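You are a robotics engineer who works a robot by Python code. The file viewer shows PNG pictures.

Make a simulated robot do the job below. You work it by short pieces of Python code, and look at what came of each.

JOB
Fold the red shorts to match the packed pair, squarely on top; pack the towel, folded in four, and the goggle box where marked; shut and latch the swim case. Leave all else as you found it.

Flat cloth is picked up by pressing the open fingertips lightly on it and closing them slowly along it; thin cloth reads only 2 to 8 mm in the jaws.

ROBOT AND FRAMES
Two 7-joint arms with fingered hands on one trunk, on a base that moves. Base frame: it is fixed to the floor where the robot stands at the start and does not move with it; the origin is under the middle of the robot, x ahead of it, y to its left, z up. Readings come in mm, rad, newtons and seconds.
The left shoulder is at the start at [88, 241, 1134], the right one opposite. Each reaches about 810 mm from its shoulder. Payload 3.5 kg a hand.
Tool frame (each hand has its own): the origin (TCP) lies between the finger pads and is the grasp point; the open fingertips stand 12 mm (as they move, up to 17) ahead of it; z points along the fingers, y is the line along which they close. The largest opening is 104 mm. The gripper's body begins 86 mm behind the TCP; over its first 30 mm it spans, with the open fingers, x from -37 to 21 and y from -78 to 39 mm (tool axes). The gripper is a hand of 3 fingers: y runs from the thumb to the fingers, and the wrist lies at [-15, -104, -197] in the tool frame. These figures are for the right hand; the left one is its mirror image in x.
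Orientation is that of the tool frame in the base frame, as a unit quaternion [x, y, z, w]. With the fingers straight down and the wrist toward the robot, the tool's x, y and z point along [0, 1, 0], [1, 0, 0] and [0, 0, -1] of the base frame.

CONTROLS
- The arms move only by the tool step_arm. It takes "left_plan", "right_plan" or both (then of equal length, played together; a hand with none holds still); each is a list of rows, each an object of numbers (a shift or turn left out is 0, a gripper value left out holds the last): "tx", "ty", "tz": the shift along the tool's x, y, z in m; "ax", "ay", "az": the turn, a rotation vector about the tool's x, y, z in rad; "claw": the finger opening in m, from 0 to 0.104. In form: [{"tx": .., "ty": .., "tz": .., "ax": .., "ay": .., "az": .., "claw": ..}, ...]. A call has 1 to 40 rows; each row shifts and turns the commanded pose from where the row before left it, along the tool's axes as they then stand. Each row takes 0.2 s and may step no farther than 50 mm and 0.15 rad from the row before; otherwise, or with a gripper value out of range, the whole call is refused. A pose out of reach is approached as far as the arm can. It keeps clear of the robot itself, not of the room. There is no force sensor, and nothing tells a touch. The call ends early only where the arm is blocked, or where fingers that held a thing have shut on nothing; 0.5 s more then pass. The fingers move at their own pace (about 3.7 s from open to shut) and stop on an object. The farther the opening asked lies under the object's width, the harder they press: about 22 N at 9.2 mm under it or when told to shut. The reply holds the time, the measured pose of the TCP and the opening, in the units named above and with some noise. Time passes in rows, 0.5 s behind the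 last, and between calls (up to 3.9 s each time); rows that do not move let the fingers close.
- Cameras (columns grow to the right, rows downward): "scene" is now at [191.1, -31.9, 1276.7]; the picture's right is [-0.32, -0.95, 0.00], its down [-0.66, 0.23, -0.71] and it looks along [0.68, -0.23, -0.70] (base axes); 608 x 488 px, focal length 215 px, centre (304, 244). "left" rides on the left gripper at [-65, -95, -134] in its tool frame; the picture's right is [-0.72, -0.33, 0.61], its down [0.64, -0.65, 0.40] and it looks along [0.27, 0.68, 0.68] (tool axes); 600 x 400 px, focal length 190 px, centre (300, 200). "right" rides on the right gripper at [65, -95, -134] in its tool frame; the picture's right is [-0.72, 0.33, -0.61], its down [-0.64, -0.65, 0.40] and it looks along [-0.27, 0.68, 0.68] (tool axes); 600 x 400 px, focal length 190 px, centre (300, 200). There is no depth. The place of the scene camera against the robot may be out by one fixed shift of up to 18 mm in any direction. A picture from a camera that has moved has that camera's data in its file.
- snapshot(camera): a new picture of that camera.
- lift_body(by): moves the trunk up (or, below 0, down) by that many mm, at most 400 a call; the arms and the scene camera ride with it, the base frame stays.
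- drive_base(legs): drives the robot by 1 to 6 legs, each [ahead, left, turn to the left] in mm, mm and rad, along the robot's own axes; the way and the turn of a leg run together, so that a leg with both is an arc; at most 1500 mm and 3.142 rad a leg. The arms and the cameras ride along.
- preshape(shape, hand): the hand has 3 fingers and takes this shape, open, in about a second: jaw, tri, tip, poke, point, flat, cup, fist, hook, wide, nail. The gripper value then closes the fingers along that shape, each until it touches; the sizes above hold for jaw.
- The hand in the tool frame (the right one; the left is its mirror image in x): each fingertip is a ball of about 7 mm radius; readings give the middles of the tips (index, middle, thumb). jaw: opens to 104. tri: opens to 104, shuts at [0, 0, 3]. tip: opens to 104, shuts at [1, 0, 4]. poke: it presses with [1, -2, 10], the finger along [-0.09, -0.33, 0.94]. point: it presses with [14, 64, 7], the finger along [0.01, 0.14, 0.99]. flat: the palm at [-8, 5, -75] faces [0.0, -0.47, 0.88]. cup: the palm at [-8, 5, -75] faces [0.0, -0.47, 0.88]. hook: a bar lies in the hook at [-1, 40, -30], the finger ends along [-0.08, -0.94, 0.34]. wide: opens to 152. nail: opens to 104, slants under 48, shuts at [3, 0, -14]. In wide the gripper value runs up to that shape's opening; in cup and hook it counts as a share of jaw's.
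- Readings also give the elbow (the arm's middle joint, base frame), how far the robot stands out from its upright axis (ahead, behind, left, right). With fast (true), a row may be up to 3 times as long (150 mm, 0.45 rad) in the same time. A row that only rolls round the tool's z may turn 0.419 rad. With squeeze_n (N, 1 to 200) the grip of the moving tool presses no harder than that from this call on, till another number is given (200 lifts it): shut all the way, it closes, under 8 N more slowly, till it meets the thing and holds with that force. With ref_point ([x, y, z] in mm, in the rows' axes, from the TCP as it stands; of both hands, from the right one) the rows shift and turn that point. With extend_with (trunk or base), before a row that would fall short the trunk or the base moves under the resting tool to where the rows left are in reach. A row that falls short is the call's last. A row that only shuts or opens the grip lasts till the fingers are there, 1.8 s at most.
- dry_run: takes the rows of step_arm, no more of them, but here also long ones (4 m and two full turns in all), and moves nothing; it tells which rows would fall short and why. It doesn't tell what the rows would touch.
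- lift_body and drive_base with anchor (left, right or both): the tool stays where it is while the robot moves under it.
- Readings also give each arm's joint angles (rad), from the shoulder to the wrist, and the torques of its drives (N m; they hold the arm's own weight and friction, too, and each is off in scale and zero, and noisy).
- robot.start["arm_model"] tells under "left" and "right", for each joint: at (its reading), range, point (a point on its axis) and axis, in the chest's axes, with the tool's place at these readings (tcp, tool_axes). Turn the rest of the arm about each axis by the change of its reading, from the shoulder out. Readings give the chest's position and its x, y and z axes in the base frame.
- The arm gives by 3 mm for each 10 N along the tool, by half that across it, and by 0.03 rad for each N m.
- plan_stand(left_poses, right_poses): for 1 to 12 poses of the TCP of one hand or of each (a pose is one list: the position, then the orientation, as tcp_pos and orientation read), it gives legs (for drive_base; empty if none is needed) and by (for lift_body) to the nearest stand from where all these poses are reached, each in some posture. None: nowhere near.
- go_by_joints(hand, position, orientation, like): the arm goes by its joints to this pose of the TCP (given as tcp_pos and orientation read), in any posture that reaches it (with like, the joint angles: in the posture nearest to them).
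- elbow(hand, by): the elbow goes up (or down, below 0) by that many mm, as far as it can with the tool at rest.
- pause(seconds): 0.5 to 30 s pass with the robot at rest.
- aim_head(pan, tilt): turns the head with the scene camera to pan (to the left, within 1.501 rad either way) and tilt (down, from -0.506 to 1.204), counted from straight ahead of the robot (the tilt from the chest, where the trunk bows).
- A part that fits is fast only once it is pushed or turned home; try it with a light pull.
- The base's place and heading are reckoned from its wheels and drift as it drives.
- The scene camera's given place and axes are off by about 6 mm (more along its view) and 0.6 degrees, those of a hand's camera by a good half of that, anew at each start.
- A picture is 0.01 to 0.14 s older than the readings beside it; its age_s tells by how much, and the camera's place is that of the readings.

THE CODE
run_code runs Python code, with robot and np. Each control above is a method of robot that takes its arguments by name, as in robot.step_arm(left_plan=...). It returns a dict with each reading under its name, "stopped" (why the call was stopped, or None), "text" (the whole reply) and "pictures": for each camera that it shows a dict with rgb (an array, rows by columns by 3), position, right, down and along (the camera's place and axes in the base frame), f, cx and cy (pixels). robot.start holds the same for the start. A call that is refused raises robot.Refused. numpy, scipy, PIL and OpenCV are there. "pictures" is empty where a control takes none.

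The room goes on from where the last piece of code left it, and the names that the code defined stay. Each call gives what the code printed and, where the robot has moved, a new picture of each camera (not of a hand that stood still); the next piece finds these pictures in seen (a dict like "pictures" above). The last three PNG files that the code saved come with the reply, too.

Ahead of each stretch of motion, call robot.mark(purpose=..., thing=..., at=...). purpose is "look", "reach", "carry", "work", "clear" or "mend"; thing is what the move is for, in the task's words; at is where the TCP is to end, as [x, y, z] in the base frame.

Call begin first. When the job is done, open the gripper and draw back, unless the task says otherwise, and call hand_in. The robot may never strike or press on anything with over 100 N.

Request:
begin()

```text
The code runs in /workdir/runs/start0.
t: 0.0
left_tcp_pos: [469.2, 15.9, 1118.3]
left_orientation: [0.708, 0.706, -0.001, -0.001]
left_width: 103.6
left_shape: jaw
left_fingertips: [[-6.5, 58.2, 3.6], [9.9, 59.6, 4.2], [0.6, -59.5, 1.9]]
left_joint angles: [2.225, 0.314, -1.443, 1.864, 1.428, -1.686, 1.529]
left_joint torques: [10.38, 0.02, 4.76, -0.9, -0.65, 0.11, 0.02]
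left_elbow: [350.0, 307.0, 1269.0]
right_tcp_pos: [415.6, -295.2, 961.7]
right_orientation: [0.708, 0.706, -0.001, -0.001]
right_width: 103.6
right_shape: jaw
right_fingertips: [[5.8, 57.6, 3.2], [-11.4, 59.0, 4.0], [-0.3, -59.2, 2.0]]
right_joint angles: [0.588, 0.838, -0.002, 2.51, 0.892, -1.962, 0.705]
right_joint torques: [8.94, 6.36, 4.32, 1.41, -0.47, 0.61, 0.04]
right_elbow: [193.0, -465.0, 959.0]
trunk travel left (down, up): [-231.0, 523.0]
robot x, y, heading: [3.1, 3.1, 0.002]
stands out: [540.0, 240.0, 360.0, 540.0]
chest position: [68.0, 0.0, 1137.4]
chest axes: [[0.982, 0.0, -0.1889], [0.0, 1.0, 0.0], [0.1889, 0.0, 0.982]]
head pan, tilt: [-0.33, 0.777]
at 0 s; pictures: scene, right, left
```

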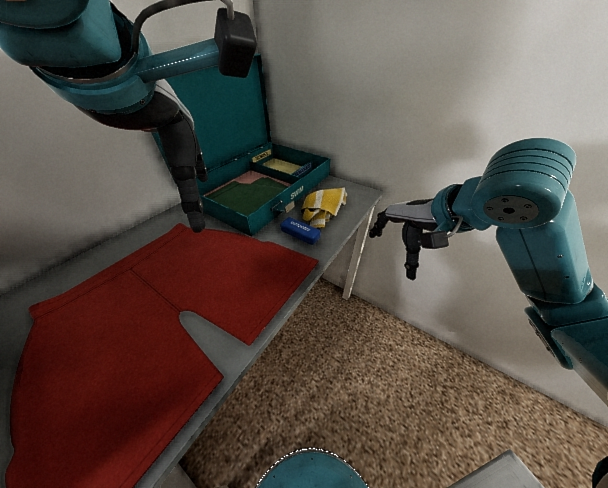

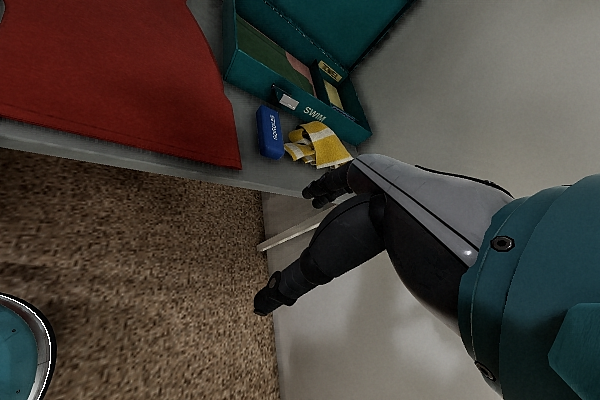

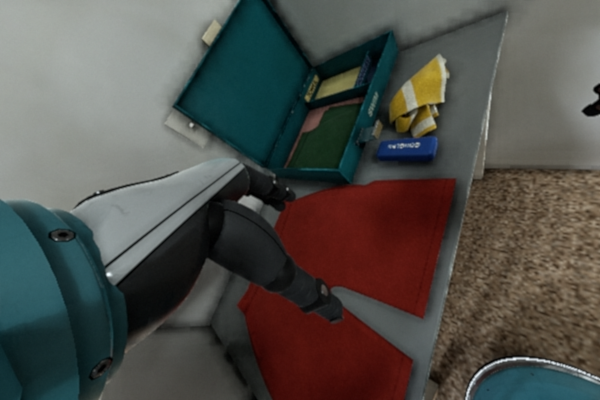

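```python
import numpy as np, json
from PIL import Image
s=robot.start
for k,v in s.items():
    if k not in('pictures','text'): print(k, v)
for c,p in s['pictures'].items():
    print(c,{k:v for k,v in p.items() if k!='rgb'})
    im=Image.fromarray(p['rgb']); im.resize((im.width*2,im.height*2),Image.LANCZOS).save(f'st_{c}.png')
print([m for m in dir(robot) if not m.startswith('_')])
```

```text
stopped None
t 0.0
left_tcp_pos [469.2, 15.9, 1118.3]
left_orientation [0.708, 0.706, -0.001, -0.001]
left_width 103.6
left_shape jaw
left_fingertips [[-6.5, 58.2, 3.6], [9.9, 59.6, 4.2], [0.6, -59.5, 1.9]]
left_joint angles [2.225, 0.314, -1.443, 1.864, 1.428, -1.686, 1.529]
left_joint torques [10.38, 0.02, 4.76, -0.9, -0.65, 0.11, 0.02]
left_elbow [350.0, 307.0, 1269.0]
right_tcp_pos [415.6, -295.2, 961.7]
right_orientation [0.708, 0.706, -0.001, -0.001]
right_width 103.6
right_shape jaw
right_fingertips [[5.8, 57.6, 3.2], [-11.4, 59.0, 4.0], [-0.3, -59.2, 2.0]]
right_joint angles [0.588, 0.838, -0.002, 2.51, 0.892, -1.962, 0.705]
right_joint torques [8.94, 6.36, 4.32, 1.41, -0.47, 0.61, 0.04]
right_elbow [193.0, -465.0, 959.0]
trunk travel left (down, up) [-231.0, 523.0]
robot x, y, heading [3.1, 3.1, 0.002]
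stands out [540.0, 240.0, 360.0, 540.0]
chest position [68.0, 0.0, 1137.4]
chest axes [[0.982, 0.0, -0.1889], [0.0, 1.0, 0.0], [0.1889, 0.0, 0.982]]
head pan, tilt [-0.33, 0.777]
arm_model {'left': {'at': [2.22495, 0.31486, -1.44321, 1.86401, 1.42716, -1.68599, 1.52873], 'range': [[-1.15192, 2.96706], [-0.40143, 2.56563], [-2.56563, 2.56563], [0.03491, 2.51327], [-2.86234, 2.86234], [-2.00713, 2.00713], [-3.00197, 3.00197]], 'point': [[20.0, 173.5, 0.0], [20.0, 240.5, 0.0], [88.3, 268.5, 52.3], [252.3, 306.8, 182.8], [269.3, 219.1, 210.7], [258.1, 31.3, 231.2], [298.9, 31.2, 194.3]], 'axis': [[0.0, -1.0, 0.0], [-0.6085, 0.0, 0.7936], [-0.7545, -0.3098, -0.5786], [0.6348, -0.1209, -0.7631], [0.0587, 0.9924, -0.1084], [-0.6717, -0.041, -0.7397], [-0.7404, 0.0014, 0.6722]], 'slides': [False, False, False, False, False, False, False], 'tcp': [397.6, 15.9, 57.0], 'tool_axes': [[0.0017, 1.0, -0.0001], [0.9824, -0.0017, 0.1868], [0.1868, -0.0004, -0.9824]]}, 'right': {'at': [0.58887, 0.83723, -0.00209, 2.50891, 0.89204, -1.9621, 0.70581], 'range': [[-1.15192, 2.96706], [-0.40143, 2.56563], [-2.56563, 2.56563], [0.03491, 2.51327], [-2.86234, 2.86234], [-2.00713, 2.00713], [-3.00197, 3.00197]], 'point': [[20.0, -173.5, 0.0], [20.0, -240.5, 0.0], [53.6, -307.7, -50.4], [156.1, -464.5, -152.0], [198.8, -423.7, -79.4], [235.2, -310.1, 67.6], [275.9, -310.2, 30.6]], 'axis': [[0.0, -1.0, 0.0], [-0.8316, 0.0, -0.5554], [0.3719, -0.7428, -0.5567], [-0.4108, -0.6695, 0.6189], [0.1923, 0.5999, 0.7766], [0.4357, -0.7613, 0.4802], [0.7395, -0.0013, -0.6731]], 'slides': [False, False, False, False, False, False, False], 'tcp': [374.5, -295.3, -106.9], 'tool_axes': [[0.0012, 1.0, -0.0006], [0.9826, -0.0011, 0.1855], [0.1855, -0.0008, -0.9826]]}}
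scene {'position': array([ 191.1,  -31.9, 1276.7]), 'right': array([-0.3234, -0.9462,  0.    ]), 'down': array([-0.6628,  0.2266, -0.7137]), 'along': array([ 0.6753, -0.2308, -0.7005]), 'f': 215.1, 'cx': 304.0, 'cy': 244.0, 'age_s': 0.052}
right {'position': array([ 320.9, -231. , 1097.4]), 'right': array([ 0.3278, -0.719 ,  0.6128]), 'down': array([-0.6547, -0.6404, -0.4013]), 'along': array([ 0.6811, -0.2697, -0.6807]), 'f': 189.5, 'cx': 300.0, 'cy': 200.0, 'age_s': 0.04}
left {'position': array([ 374.7,  -49.1, 1251.6]), 'right': array([-0.3285, -0.719 , -0.6125]), 'down': array([-0.6528,  0.6416, -0.4029]), 'along': array([ 0.6825,  0.2675, -0.6801]), 'f': 189.5, 'cx': 300.0, 'cy': 200.0, 'age_s': 0.032}
['Refused', 'start']
at 0 s; pictures: st_scene.png, st_right.png, st_left.png
```

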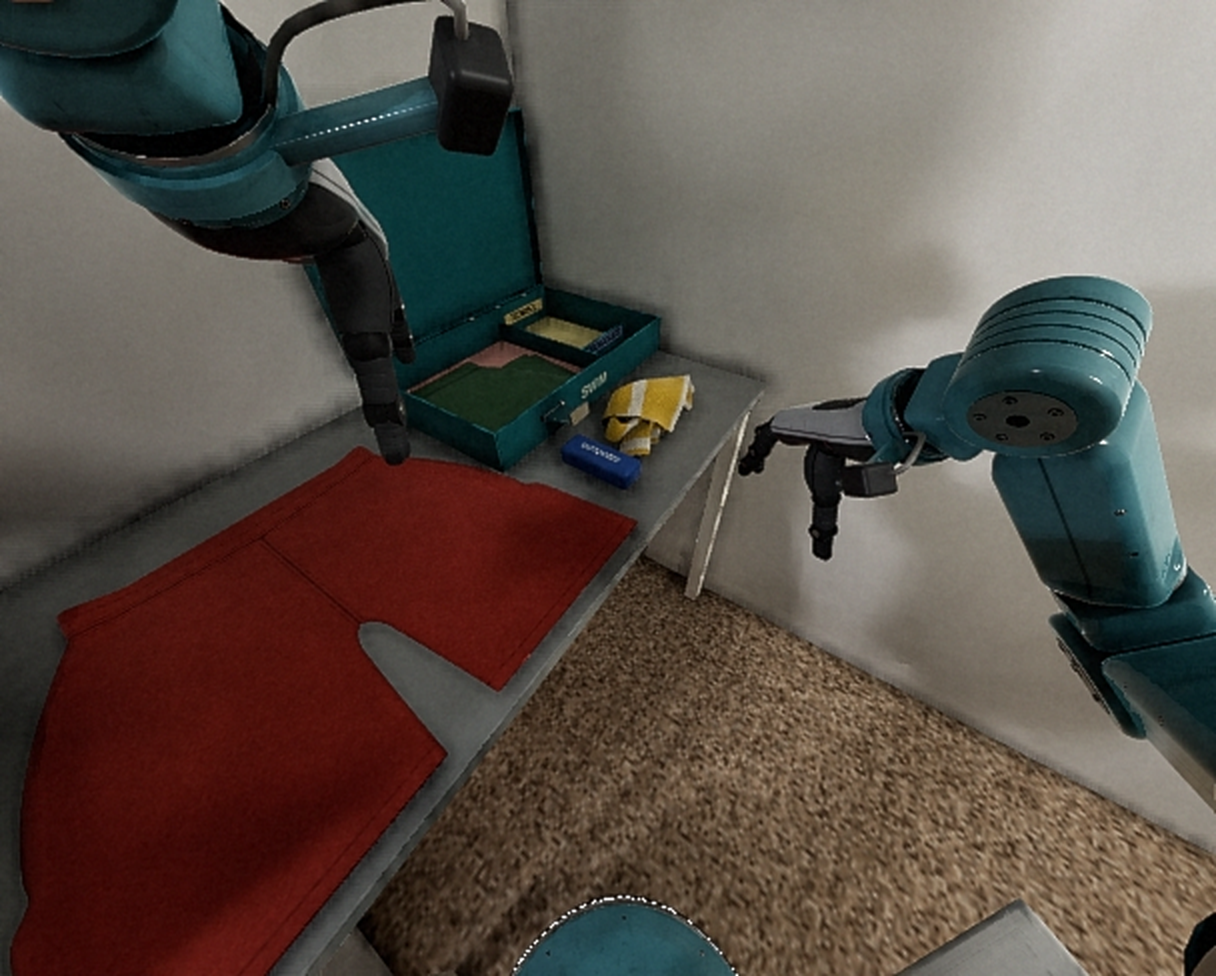

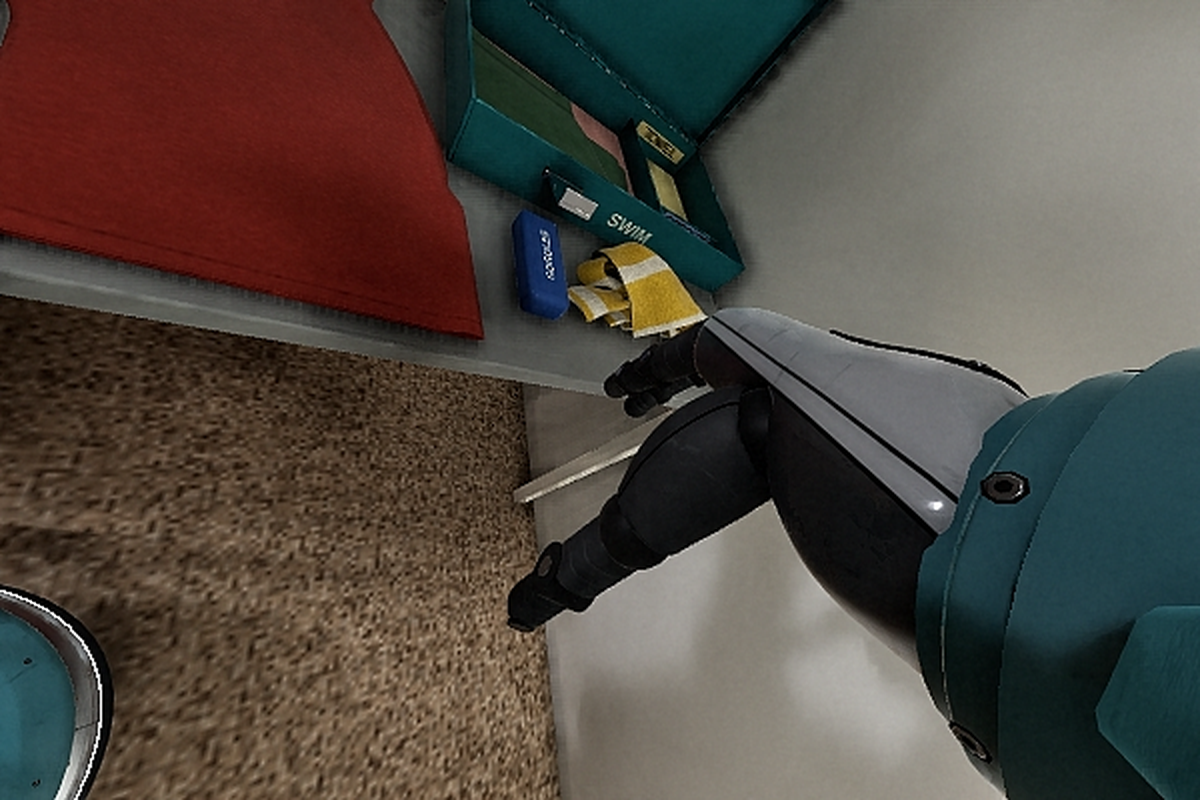

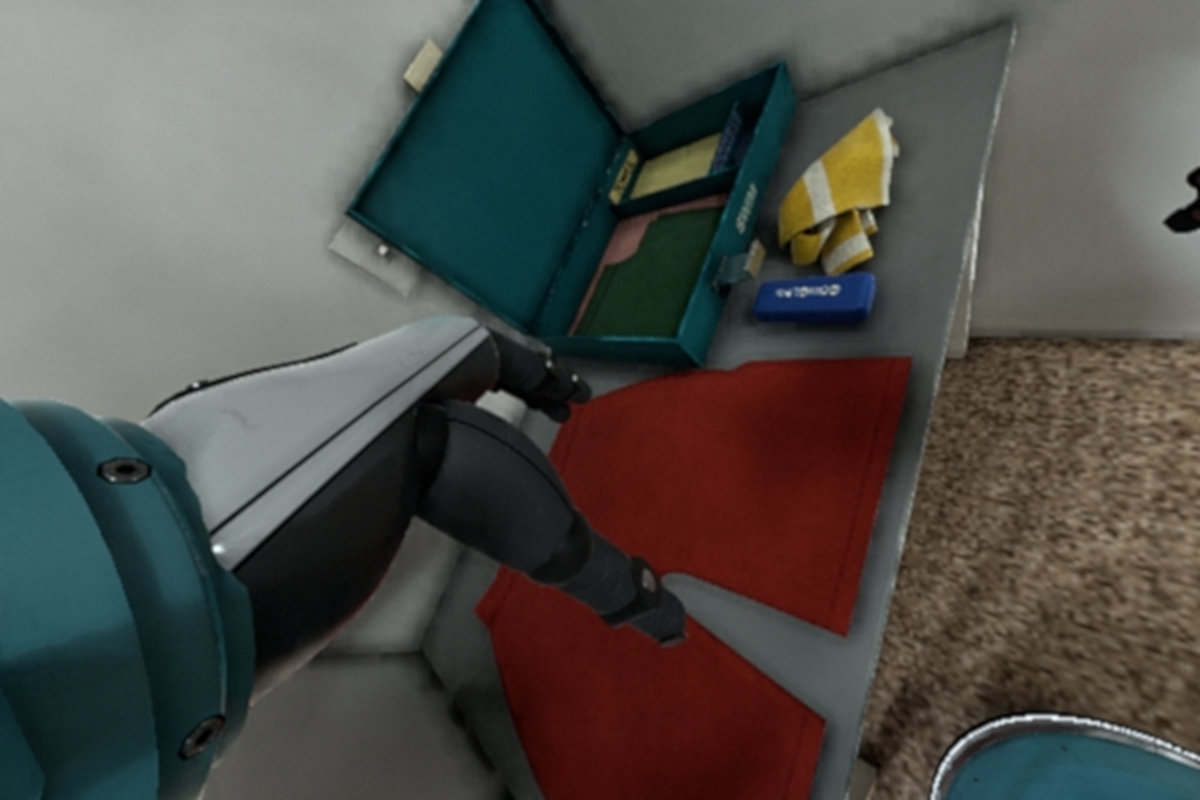

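```python
from scipy.spatial.transform import Rotation as Rot
import cv2
np.set_printoptions(precision=1,suppress=True,linewidth=150)
def ray(p,u,v):
    d=np.array(p['along'])+np.array(p['right'])*(u-p['cx'])/p['f']+np.array(p['down'])*(v-p['cy'])/p['f']
    return np.array(p['position'],float),d/np.linalg.norm(d)
def tri(obs):
    A=np.zeros((3,3));b=np.zeros(3);R=[]
    for p,u,v in obs:
        o,d=ray(p,u,v);M=np.eye(3)-np.outer(d,d);A+=M;b+=M@o;R.append((o,M))
    x=np.linalg.solve(A,b)
    return x,np.array([np.linalg.norm(M@(x-o)) for o,M in R])
def onz(p,u,v,z):
    o,d=ray(p,u,v);return o+d*(z-o[2])/d[2]
def proj(p,X):
    d=np.array(X,float)-p['position'];z=d@p['along']
    return np.stack([p['cx']+p['f']*(d@p['right'])/z,p['cy']+p['f']*(d@p['down'])/z],-1)
P0=s['pictures']
pts={'hemRO':dict(scene=(636,522),right=(483,338),left=(911,357)),
'hemRI':dict(scene=(499,690),left=(846,636)),
'hemLI':dict(scene=(447,755),left=(825,720)),
'waistL':dict(scene=(60,614),left=(476,610)),
'tabc':dict(scene=(766,381),left=(1014,24)),
'cFLt':dict(scene=(497,434),right=(475,98),left=(678,340)),
'cFLb':dict(scene=(502,471),right=(449,159),left=(704,366)),
'cFRt':dict(scene=(660,318),right=(744,268),left=(784,63)),
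'cBRt':dict(scene=(541,287),right=(700,143),left=(627,135)),
'gog':dict(scene=(600,452),right=(548,255),left=(808,292)),
'towel':dict(scene=(690,377),left=(879,110)),
'latch':dict(scene=(580,413),right=(578,203),left=(755,258)),
}
for k,v in pts.items():
    print(k,*tri([(P0[c],u/2,w/2) for c,(u,w) in v.items()]))
def crop(p,x0,y0,x1,y1,sc,name,gain=1.0):
    im=Image.fromarray(np.clip(((p['rgb']/255.)**(1/gain))*255,0,255).astype(np.uint8)).crop((x0,y0,x1,y1));im.resize((int(im.width*sc),int(im.height*sc)),Image.BICUBIC).save(name)
crop(P0['scene'],190,120,390,260,6,'a.png',1.5)
crop(P0['left'],240,10,470,200,5,'b.png',1.5)
crop(P0['right'],210,0,390,180,6,'c.png',1.5)
```

```text
hemRO [ 571.7 -207.5  798.8] [2.1 4.1 2.9]
hemRI [396.2  20.1 800.2] [1.1 1.1]
hemLI [353.7  78.7 793.1] [1. 1.]
waistL [646.6 497.2 809.2] [3.9 3.9]
tabc [ 826.4 -588.4  813.1] [3.9 3.9]
cFLt [742.9 -42.5 876.3] [0.7 4.9 4.5]
cFLb [742.6 -41.1 800.7] [4.6 5.4 5.1]
cFRt [1055.2 -453.2  874.1] [2.8 6.7 4.7]
cBRt [1300.3 -242.5  888.8] [ 9.5 12.5  3.8]
gog [ 700.3 -195.4  832.2] [3.  4.8 4.4]
towel [ 824.  -409.7  859.3] [1.3 1.3]
latch [ 767.7 -181.7  868.2] [1.7 3.5 2.3]
at 0 s; pictures: a.png, b.png, c.png
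```

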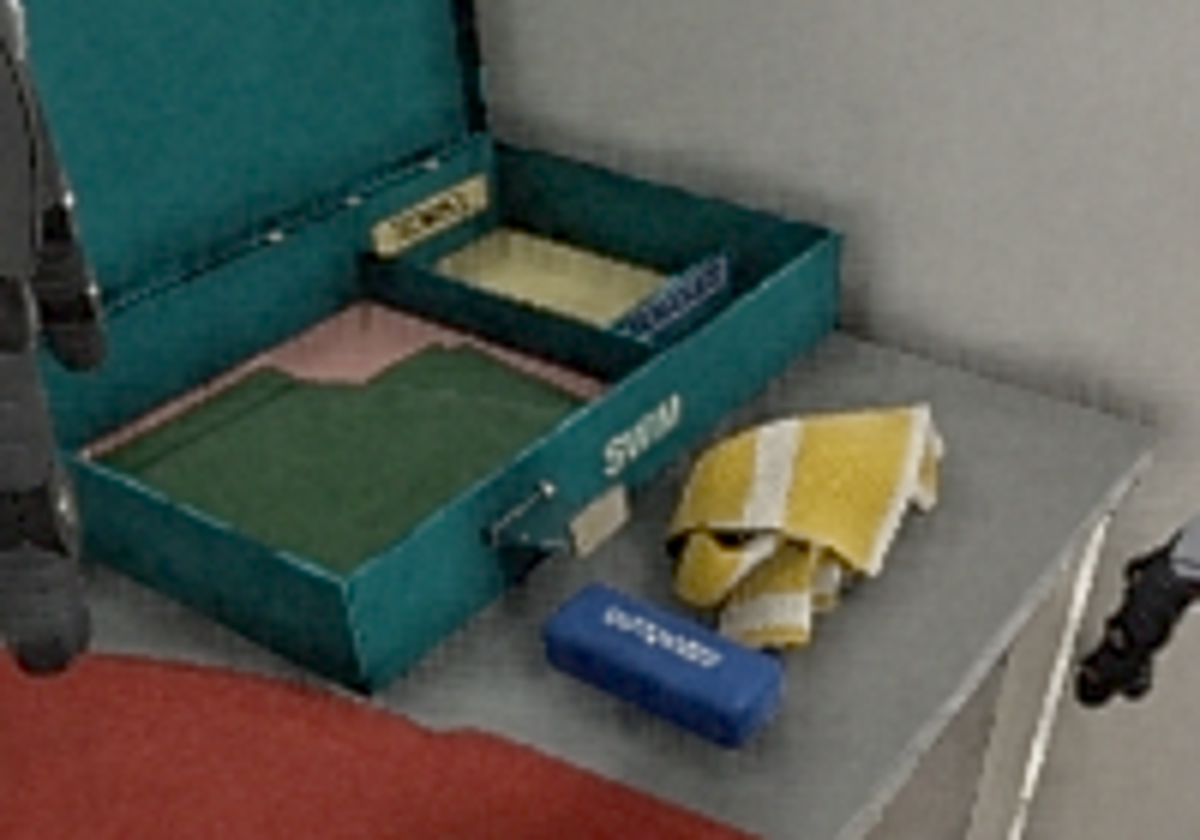

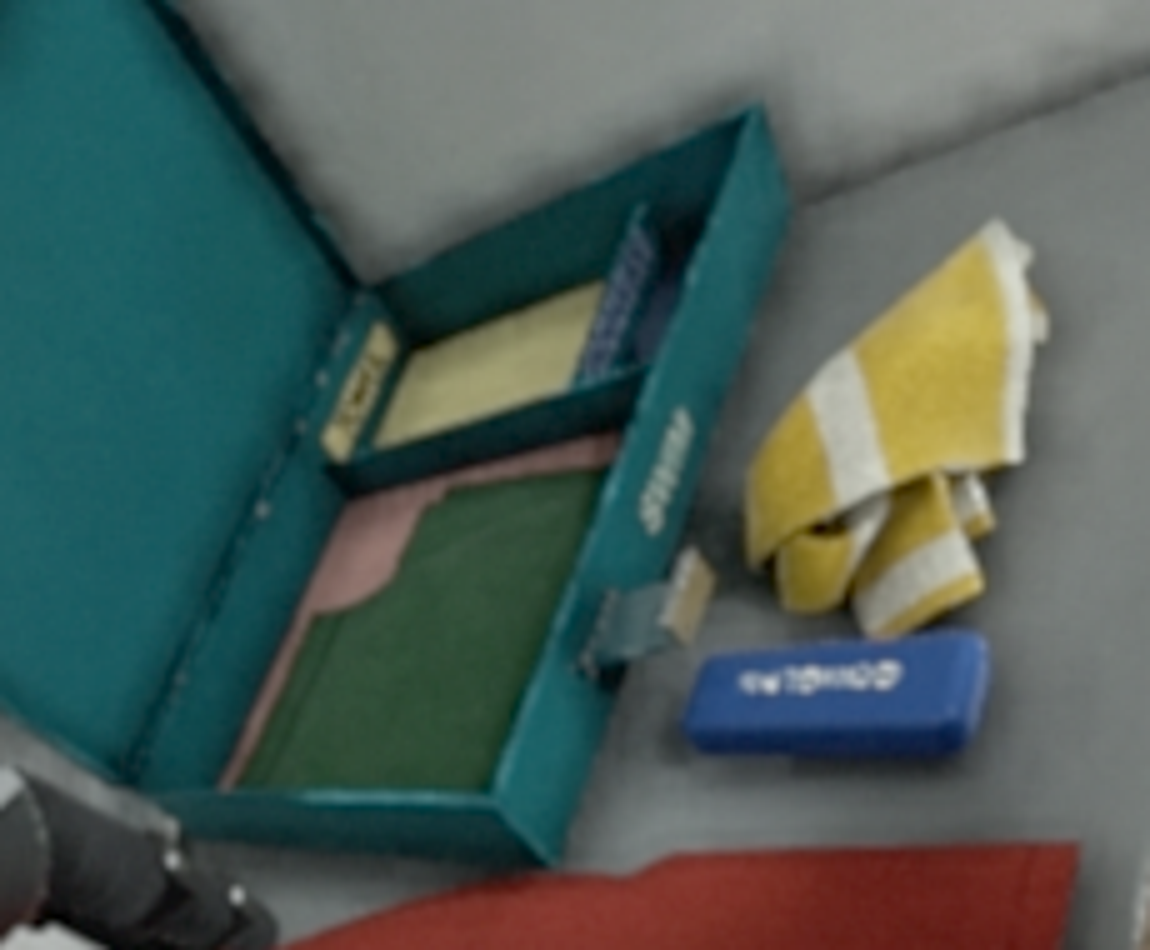

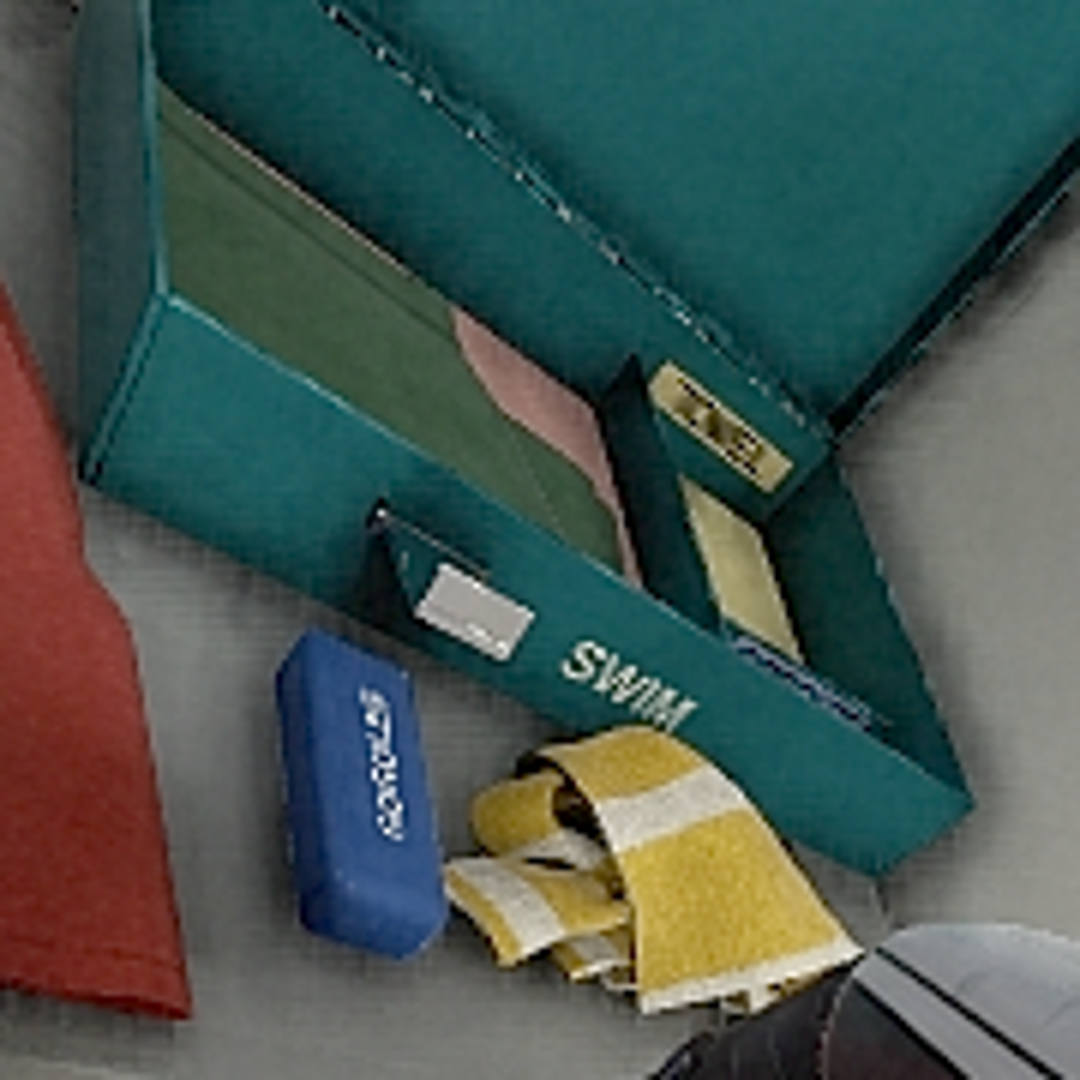

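```python
robot.mark(purpose="look",thing="table with the red shorts",at=[469,16,1118])
r=robot.aim_head(pan=0.55,tilt=0.95)
print(r['text'])
P1=r['pictures']
crop(P1['scene'],0,0,608,488,2,'a.png',1.4)
```

```text
t: 1.6
left_tcp_pos: [469.2, 15.9, 1118.3]
left_orientation: [0.708, 0.706, -0.001, -0.001]
left_width: 103.6
left_shape: jaw
left_fingertips: [[-6.5, 58.2, 3.6], [9.9, 59.6, 4.2], [0.6, -59.5, 1.9]]
left_joint angles: [2.225, 0.314, -1.443, 1.864, 1.428, -1.686, 1.529]
left_joint torques: [10.29, -0.21, 5.12, -1.18, -0.62, 0.04, 0.02]
left_elbow: [350.0, 307.0, 1269.0]
right_tcp_pos: [415.6, -295.2, 961.7]
right_orientation: [0.708, 0.706, -0.001, -0.001]
right_width: 103.6
right_shape: jaw
right_fingertips: [[5.8, 57.6, 3.2], [-11.4, 59.0, 4.0], [-0.3, -59.2, 2.0]]
right_joint angles: [0.588, 0.838, -0.002, 2.51, 0.892, -1.962, 0.705]
right_joint torques: [8.94, 6.35, 4.37, 1.38, -0.48, 0.61, 0.05]
right_elbow: [193.0, -465.0, 959.0]
trunk travel left (down, up): [-231.0, 523.0]
robot x, y, heading: [3.1, 3.1, 0.002]
stands out: [540.0, 240.0, 360.0, 540.0]
chest position: [68.0, 0.0, 1137.4]
chest axes: [[0.982, 0.0, -0.1889], [0.0, 1.0, 0.0], [0.1889, 0.0, 0.982]]
head pan, tilt: [0.55, 0.949]
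Traceback (most recent call last):
  File "code3", line 6, in <module>
    crop(P1['scene'],0,0,608,488,2,'a.png',1.4)
         ~~^^^^^^^^^
KeyError: 'scene'
at 2 s; pictures: scene
```

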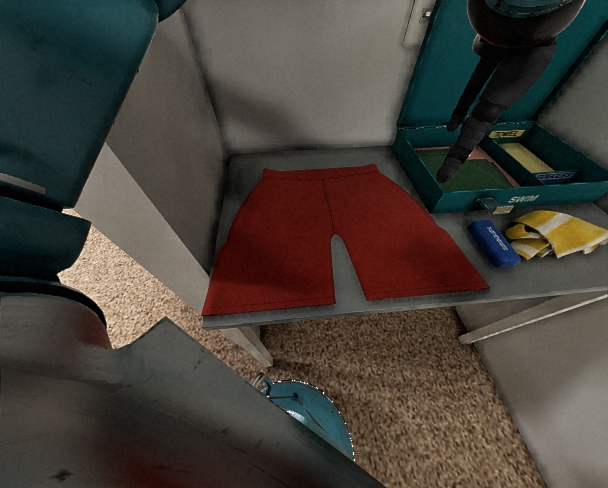

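```python
P1=seen['scene']
print({k:v for k,v in P1.items() if k!='rgb'})
crop(P1,0,0,608,488,2,'a.png',1.4)
TH=0.656
def R2(t): return np.array([[np.cos(t),-np.sin(t),0],[np.sin(t),np.cos(t),0],[0,0,1]])
def T2B(x): return np.array(x,float)@R2(TH).T
def B2T(x): return np.array(x,float)@R2(TH)
from PIL import ImageDraw
def ortho(p,z,x0,x1,y0,y1,sc=1.0,name='o.png',gain=1.4,grid=100):
    # table frame: X up the picture, Y to the left
    H=int((x1-x0)*sc);W=int((y1-y0)*sc)
    X=x1-(np.arange(H)+.5)/sc;Y=y1-(np.arange(W)+.5)/sc
    G=np.stack([np.repeat(X[:,None],W,1),np.repeat(Y[None],H,0),np.full((H,W),z)],-1)
    Gb=T2B(G);uv=proj(p,Gb)
    bad=((Gb-p['position'])@p['along'])<1
    uv[bad]=-100
    im=cv2.remap(p['rgb'],(uv[...,0]-.5).astype(np.float32),(uv[...,1]-.5).astype(np.float32),cv2.INTER_CUBIC)
    raw=im.copy()
    im=Image.fromarray((((im/255.)**(1/gain))*255).astype(np.uint8));d=ImageDraw.Draw(im,'RGBA')
    if grid:
        for x in range(int(np.ceil(x0/grid))*grid,int(x1),grid):
            d.line([(0,(x1-x)*sc),(W,(x1-x)*sc)],fill=(255,255,255,70));d.text((2,(x1-x)*sc),str(x),fill=(255,255,0))
        for y in range(int(np.ceil(y0/grid))*grid,int(y1),grid):
            d.line([((y1-y)*sc,0),((y1-y)*sc,H)],fill=(255,255,255,70));d.text(((y1-y)*sc+2,2),str(y),fill=(255,255,0))
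    if name: im.save(name)
    return raw
ortho(P1,797,200,1050,-1100,300,0.9,'b.png')
ortho(P0['left'],797,200,1050,-1100,300,0.9,'c.png')
```

```text
{'position': array([ 171.6,   45.3, 1260.7]), 'right': array([ 0.5, -0.9,  0. ]), 'down': array([-0.7, -0.4, -0.6]), 'along': array([ 0.5,  0.3, -0.8]), 'f': 215.1, 'cx': 304.0, 'cy': 244.0, 'age_s': 0.036}
at 2 s; pictures: a.png, b.png, c.png
```

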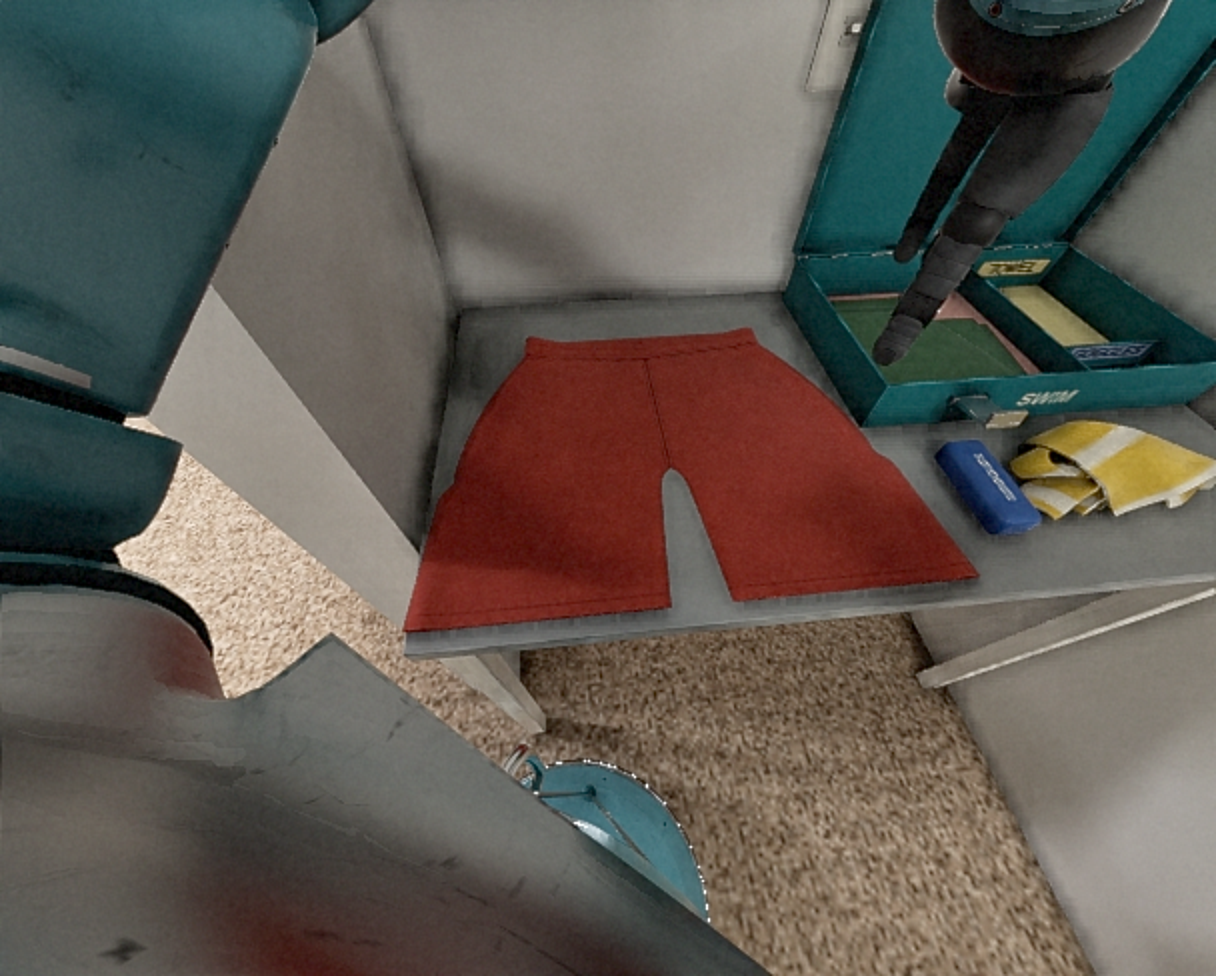

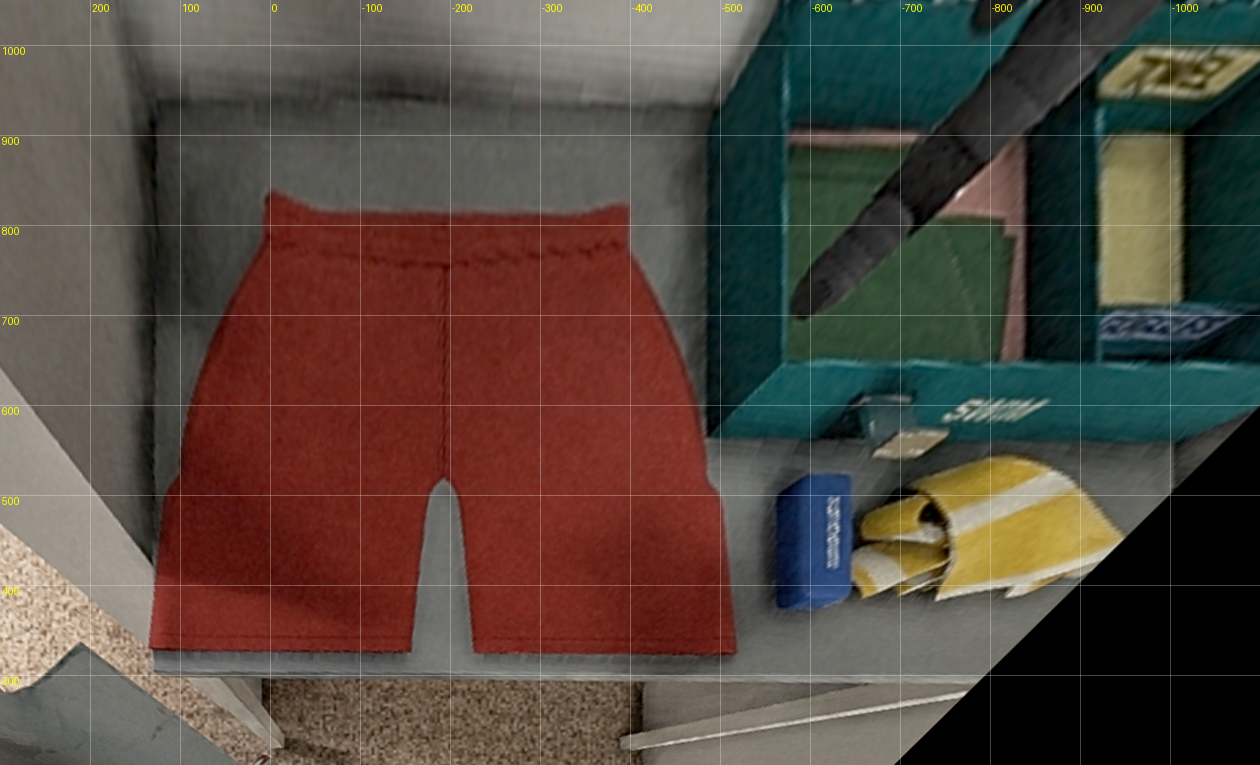

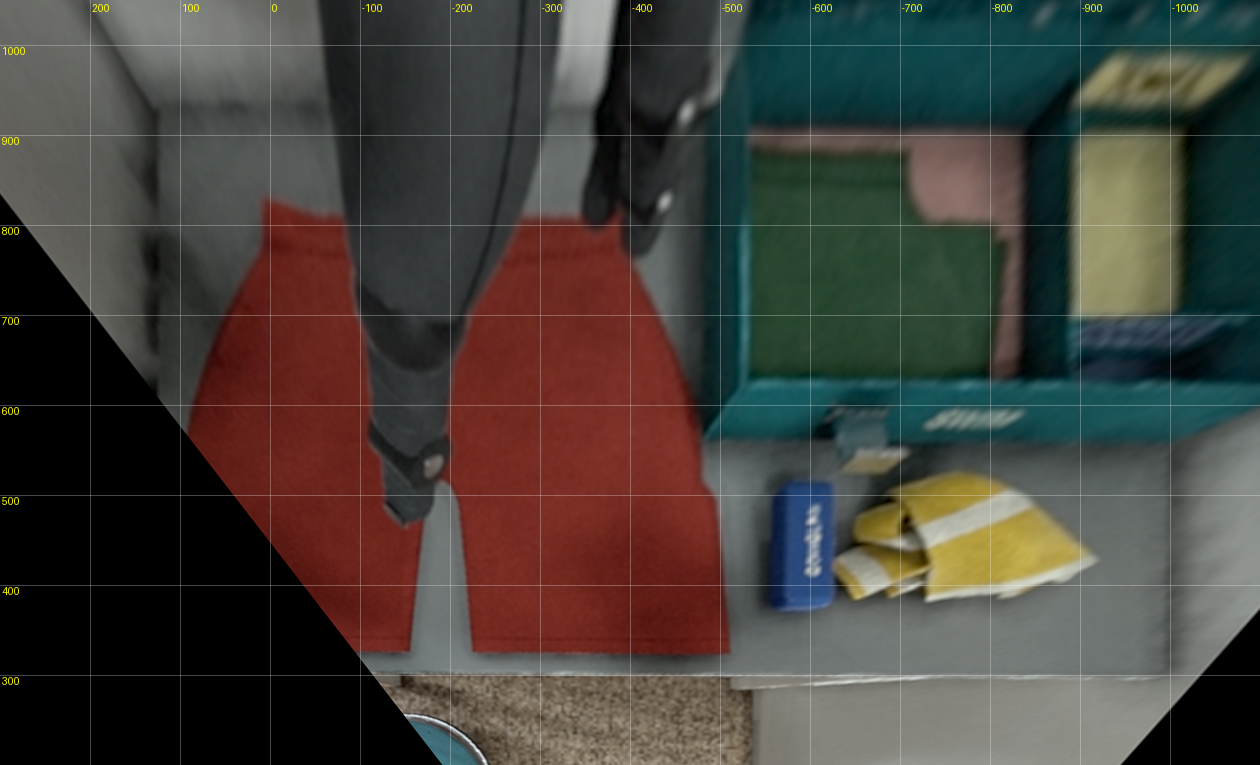

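```python
def oT(p,u,v,z): return B2T(onz(p,u,v,z))
print('cam',B2T(P1['position']))
for n,(u,v,z) in dict(wall_end_floor=(545,730,0),wall_in_floor=(521,680,0),wedge1=(212,288,797),wedge1b=(420,555,797),wedge1c=(420,555,700),wedge2=(145,415,797),wedge2b=(440,660,797),rleg=(925,685,0),rwall1=(912,620,0),rwall2=(1085,975,0),base1=(600,760,250),base2=(705,900,250)).items():
    print(n,oT(P1,u/2,v/2,z))
S0=P0['scene']
for n,(u,v,z) in dict(rw1=(650,560,0),rw2=(1216,850,0),leg=(692,598,0),base=(625,897,250),base2=(625,897,150)).items():
    print(n,oT(S0,u/2,v/2,z), onz(S0,u/2,v/2,z))
for k,v in pts.items():
    print(k,B2T(tri([(P0[c],u/2,w/2) for c,(u,w) in v.items()])[0]))
crop(P1,180,280,400,488,5,'a.png',1.4)
crop(P1,380,100,608,280,5,'b.png',1.6)
```

```text
cam [ 163.6  -68.8 1260.7]
wall_end_floor [318.9  77.4   0. ]
wall_in_floor [446.1 140.1   0. ]
wedge1 [1064.8  627.6  797. ]
wedge1b [420.3 129.4 797. ]
wedge1c [473.9 170.9 700. ]
wedge2 [703.3 576.9 797. ]
wedge2b [295.7  91.3 797. ]
rleg [ 317.1 -950.6    0. ]
rwall1 [  490.  -1007.2     0. ]
rwall2 [-224.  -982.2    0. ]
base1 [224.  -59.2 250. ]
base2 [   2.7 -218.8  250. ]
rw1 [ 518.5 -999.8    0. ] [1020.7 -476.1    0. ]
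rw2 [ -956.4 -1009.7     0. ] [ -142.  -1383.5     0. ]
leg [ 323.8 -942.     0. ] [ 831.2 -549.     0. ]
base [ 127.1 -187.7  250. ] [215.2 -71.2 250. ]
base2 [ 126.7 -192.1  150. ] [217.6 -75.  150. ]
hemRO [ 326.5 -513.1  798.8]
hemRI [ 326.2 -225.7  800.2]
hemLI [ 328.3 -153.4  793.1]
waistL [815.7  -0.4 809.2]
tabc [ 296.  -970.3  813.1]
cFLt [ 562.8 -486.8  876.3]
cFLb [ 563.4 -485.5  800.7]
cFRt [  559.8 -1002.8   874.1]
cBRt [ 882.4 -985.3  888.8]
gog [ 435.7 -582.   832.2]
towel [ 403.  -827.3  859.3]
latch [ 497.5 -612.3  868.2]
at 2 s; pictures: a.png, b.png
```

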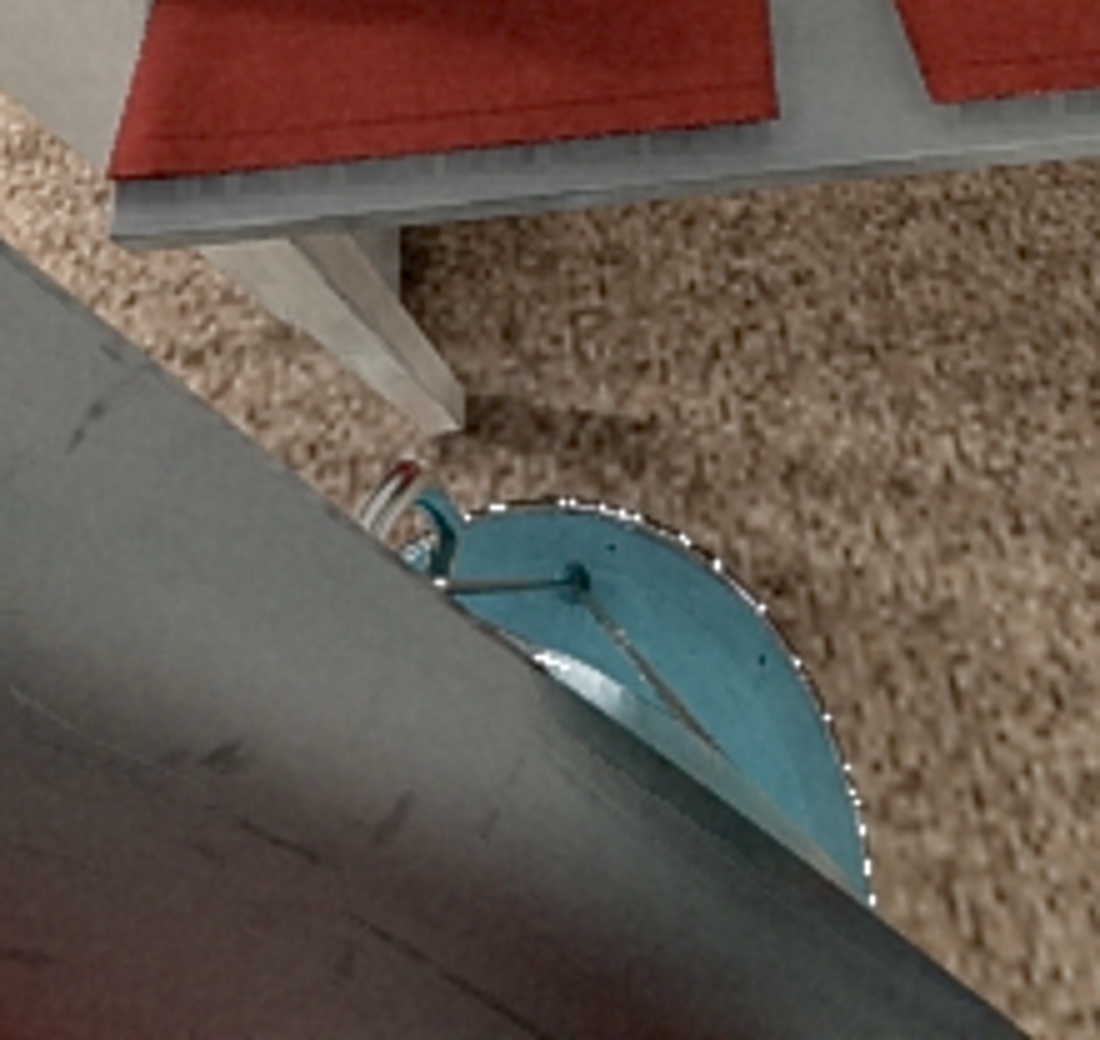

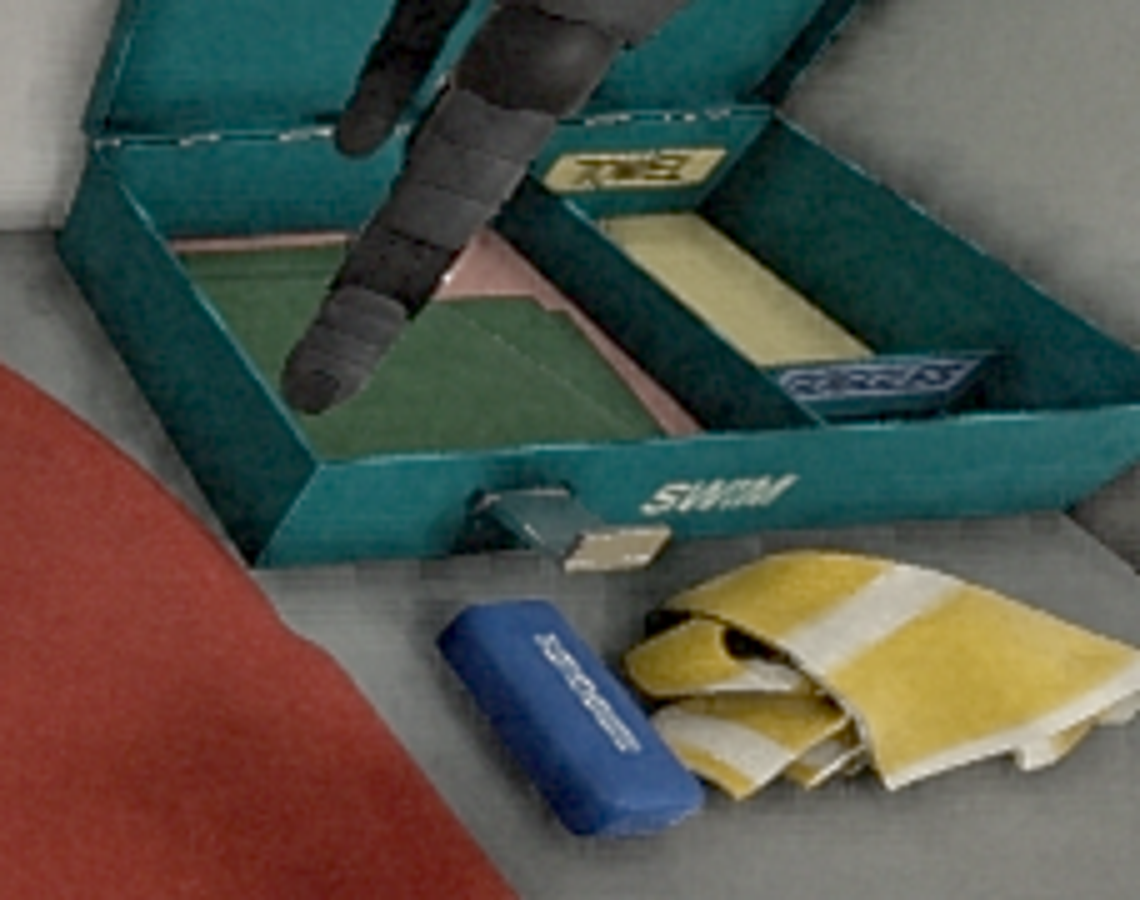

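```python
from scipy.spatial.transform import Slerp
from scipy.optimize import least_squares
R0=np.array([[0,1,0],[1,0,0],[0,0,-1.]]).T
def Rt(yaw,pitch=0,roll=0):
    # degrees; yaw about up, pitch>0 points the fingers toward tool +y, roll>0 points them toward tool +x
    return R2(np.radians(yaw))@R0@Rot.from_rotvec([-np.radians(pitch),0,0]).as_matrix()@Rot.from_rotvec([0,np.radians(roll),0]).as_matrix()
AM=s['arm_model']
def fk(h,q):
    m=AM[h];R=np.eye(3);t=np.zeros(3);ptsl=[]
    for i in range(7):
        p=np.array(m['point'][i]);a=np.array(m['axis'][i]);a=a/np.linalg.norm(a)
        ptsl.append(R@p+t)
        Ri=Rot.from_rotvec(a*(q[i]-m['at'][i])).as_matrix()
        t=R@(p-Ri@p)+t;R=R@Ri
    return R@np.array(m['tcp'])+t,R@np.array(m['tool_axes']).T,np.array(ptsl)
CH=np.array(s['chest axes']).T;CP=np.array(s['chest position'])
for h in('left','right'):
    p,R,J=fk(h,s[h+'_joint angles']);print(CH@p+CP,(CH@R).round(2).tolist(),(J@CH.T+CP))
def row(p0,Ra,p1,Rb):
    d=Ra.T@(np.array(p1)-p0)/1000;w=Rot.from_matrix(Ra.T@Rb).as_rotvec()
    return dict(tx=float(d[0]),ty=float(d[1]),tz=float(d[2]),ax=float(w[0]),ay=float(w[1]),az=float(w[2]))
ST=r
def cur(h,st=None):
    st=st or ST
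    return np.array(st[h+'_tcp_pos'],float),Rot.from_quat(st[h+'_orientation']).as_matrix()
def dry_at(stand,L=None,Rr=None,dz=0):
    # poses in the table frame as seen from a supposed stand (X,Y,heading deg), mapped onto the robot as it stands
    x,y,hd=ST['robot x, y, heading'];A=R2(hd)@R2(-np.radians(stand[2]));kw={}
    for h,W in(('left',L),('right',Rr)):
        if not W: continue
        p0,Ra=cur(h);rows=[]
        for p,R in W:
            p1=A@(np.array(p,float)-[stand[0],stand[1],dz])+[x,y,0];Rb=A@R
            rows.append(row(p0,Ra,p1,Rb));p0,Ra=p1,Rb
        kw[h+'_plan']=rows
    return robot.dry_run(**kw)
d=dry_at((60,-150,30),L=[((345,105,900),Rt(30)),((345,105,810),Rt(30))],Rr=[((800,-15,900),Rt(75)),((800,-15,810),Rt(75))])
print(d)
```

```text
[ 468.9   15.6 1118.2] [[0.0, 1.0, -0.0], [1.0, -0.0, -0.0], [-0.0, -0.0, -1.0]] [[  87.6  173.5 1133.6]
 [  87.6  240.5 1133.6]
 [ 164.6  268.4 1172.1]
 [ 350.3  306.5 1269.3]
 [ 372.2  218.8 1293.5]
 [ 364.9   31.  1315.7]
 [ 398.    30.9 1271.7]]
[ 415.3 -295.4  961.6] [[0.0, 1.0, -0.0], [1.0, -0.0, -0.0], [-0.0, -0.0, -1.0]] [[  87.6 -173.5 1133.6]
 [  87.6 -240.5 1133.6]
 [ 111.  -307.7 1077.8]
 [ 192.4 -464.7  958.7]
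 [ 248.  -423.8 1021.9]
 [ 311.5 -310.  1159.3]
 [ 344.4 -310.1 1115.2]]
{'stopped': None, 'text': 'every row is in reach\nleft fingertips at the last pose, as now bent (base frame): [[435.0, 76.0, 807.0], [436.0, 93.0, 806.0], [318.0, 82.0, 808.0]]\nright fingertips at the last pose, as now bent (base frame): [[748.0, -203.0, 807.0], [761.0, -214.0, 806.0], [670.0, -290.0, 808.0]]', 'every row is in reach': '', 'left fingertips at the last pose, as now bent (base frame)': [[435.0, 76.0, 807.0], [436.0, 93.0, 806.0], [318.0, 82.0, 808.0]], 'right fingertips at the last pose, as now bent (base frame)': [[748.0, -203.0, 807.0], [761.0, -214.0, 806.0], [670.0, -290.0, 808.0]], 'pictures': {}}
at 2 s; pictures: scene
```

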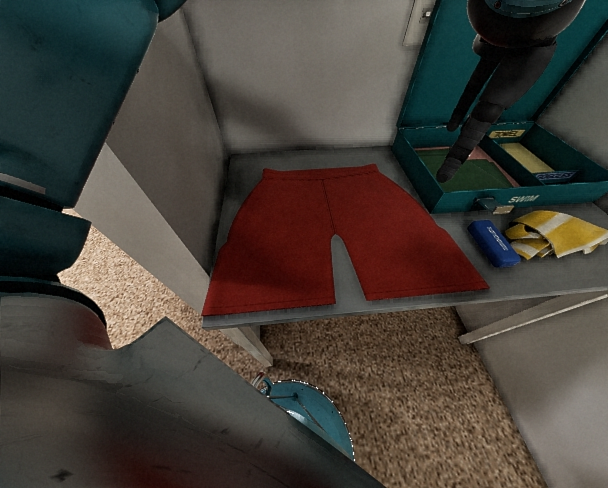

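```python
def snap(c,n=1):
    ps=[robot.snapshot(camera=c)['pictures'][c] for i in range(n)]
    p=dict(ps[-1]);p['rgb']=np.mean([q['rgb'].astype(float) for q in ps],0).round().astype(np.uint8);return p
L0=snap('left',5);Rr0=snap('right',5)
x,e=tri([(L0,303.6,133),(S0,234.7,181.3),(Rr0,285.8,52)]);print(B2T(x),e)
x,e=tri([(L0,329.6,108.4),(S0,262.5,177.2),(P1,380+535/5,100+296/5)]);print(B2T(x),e)
ortho(L0,812,480,950,-1050,-450,2,'a.png',2.0,50)
ortho(S0,812,480,950,-1050,-450,2,'b.png',2.0,50)
crop(L0,270,80,380,190,9,'c.png',2.2)
print(robot.snapshot(camera='left')['text'])
```

```text
[ 870.9 -706.7  806.9] [6.5 4.6 9.6]
[ 748.5 -761.8  835. ] [13.6  6.4  7.3]
taken
at 2 s; pictures: a.png, b.png, c.png
```

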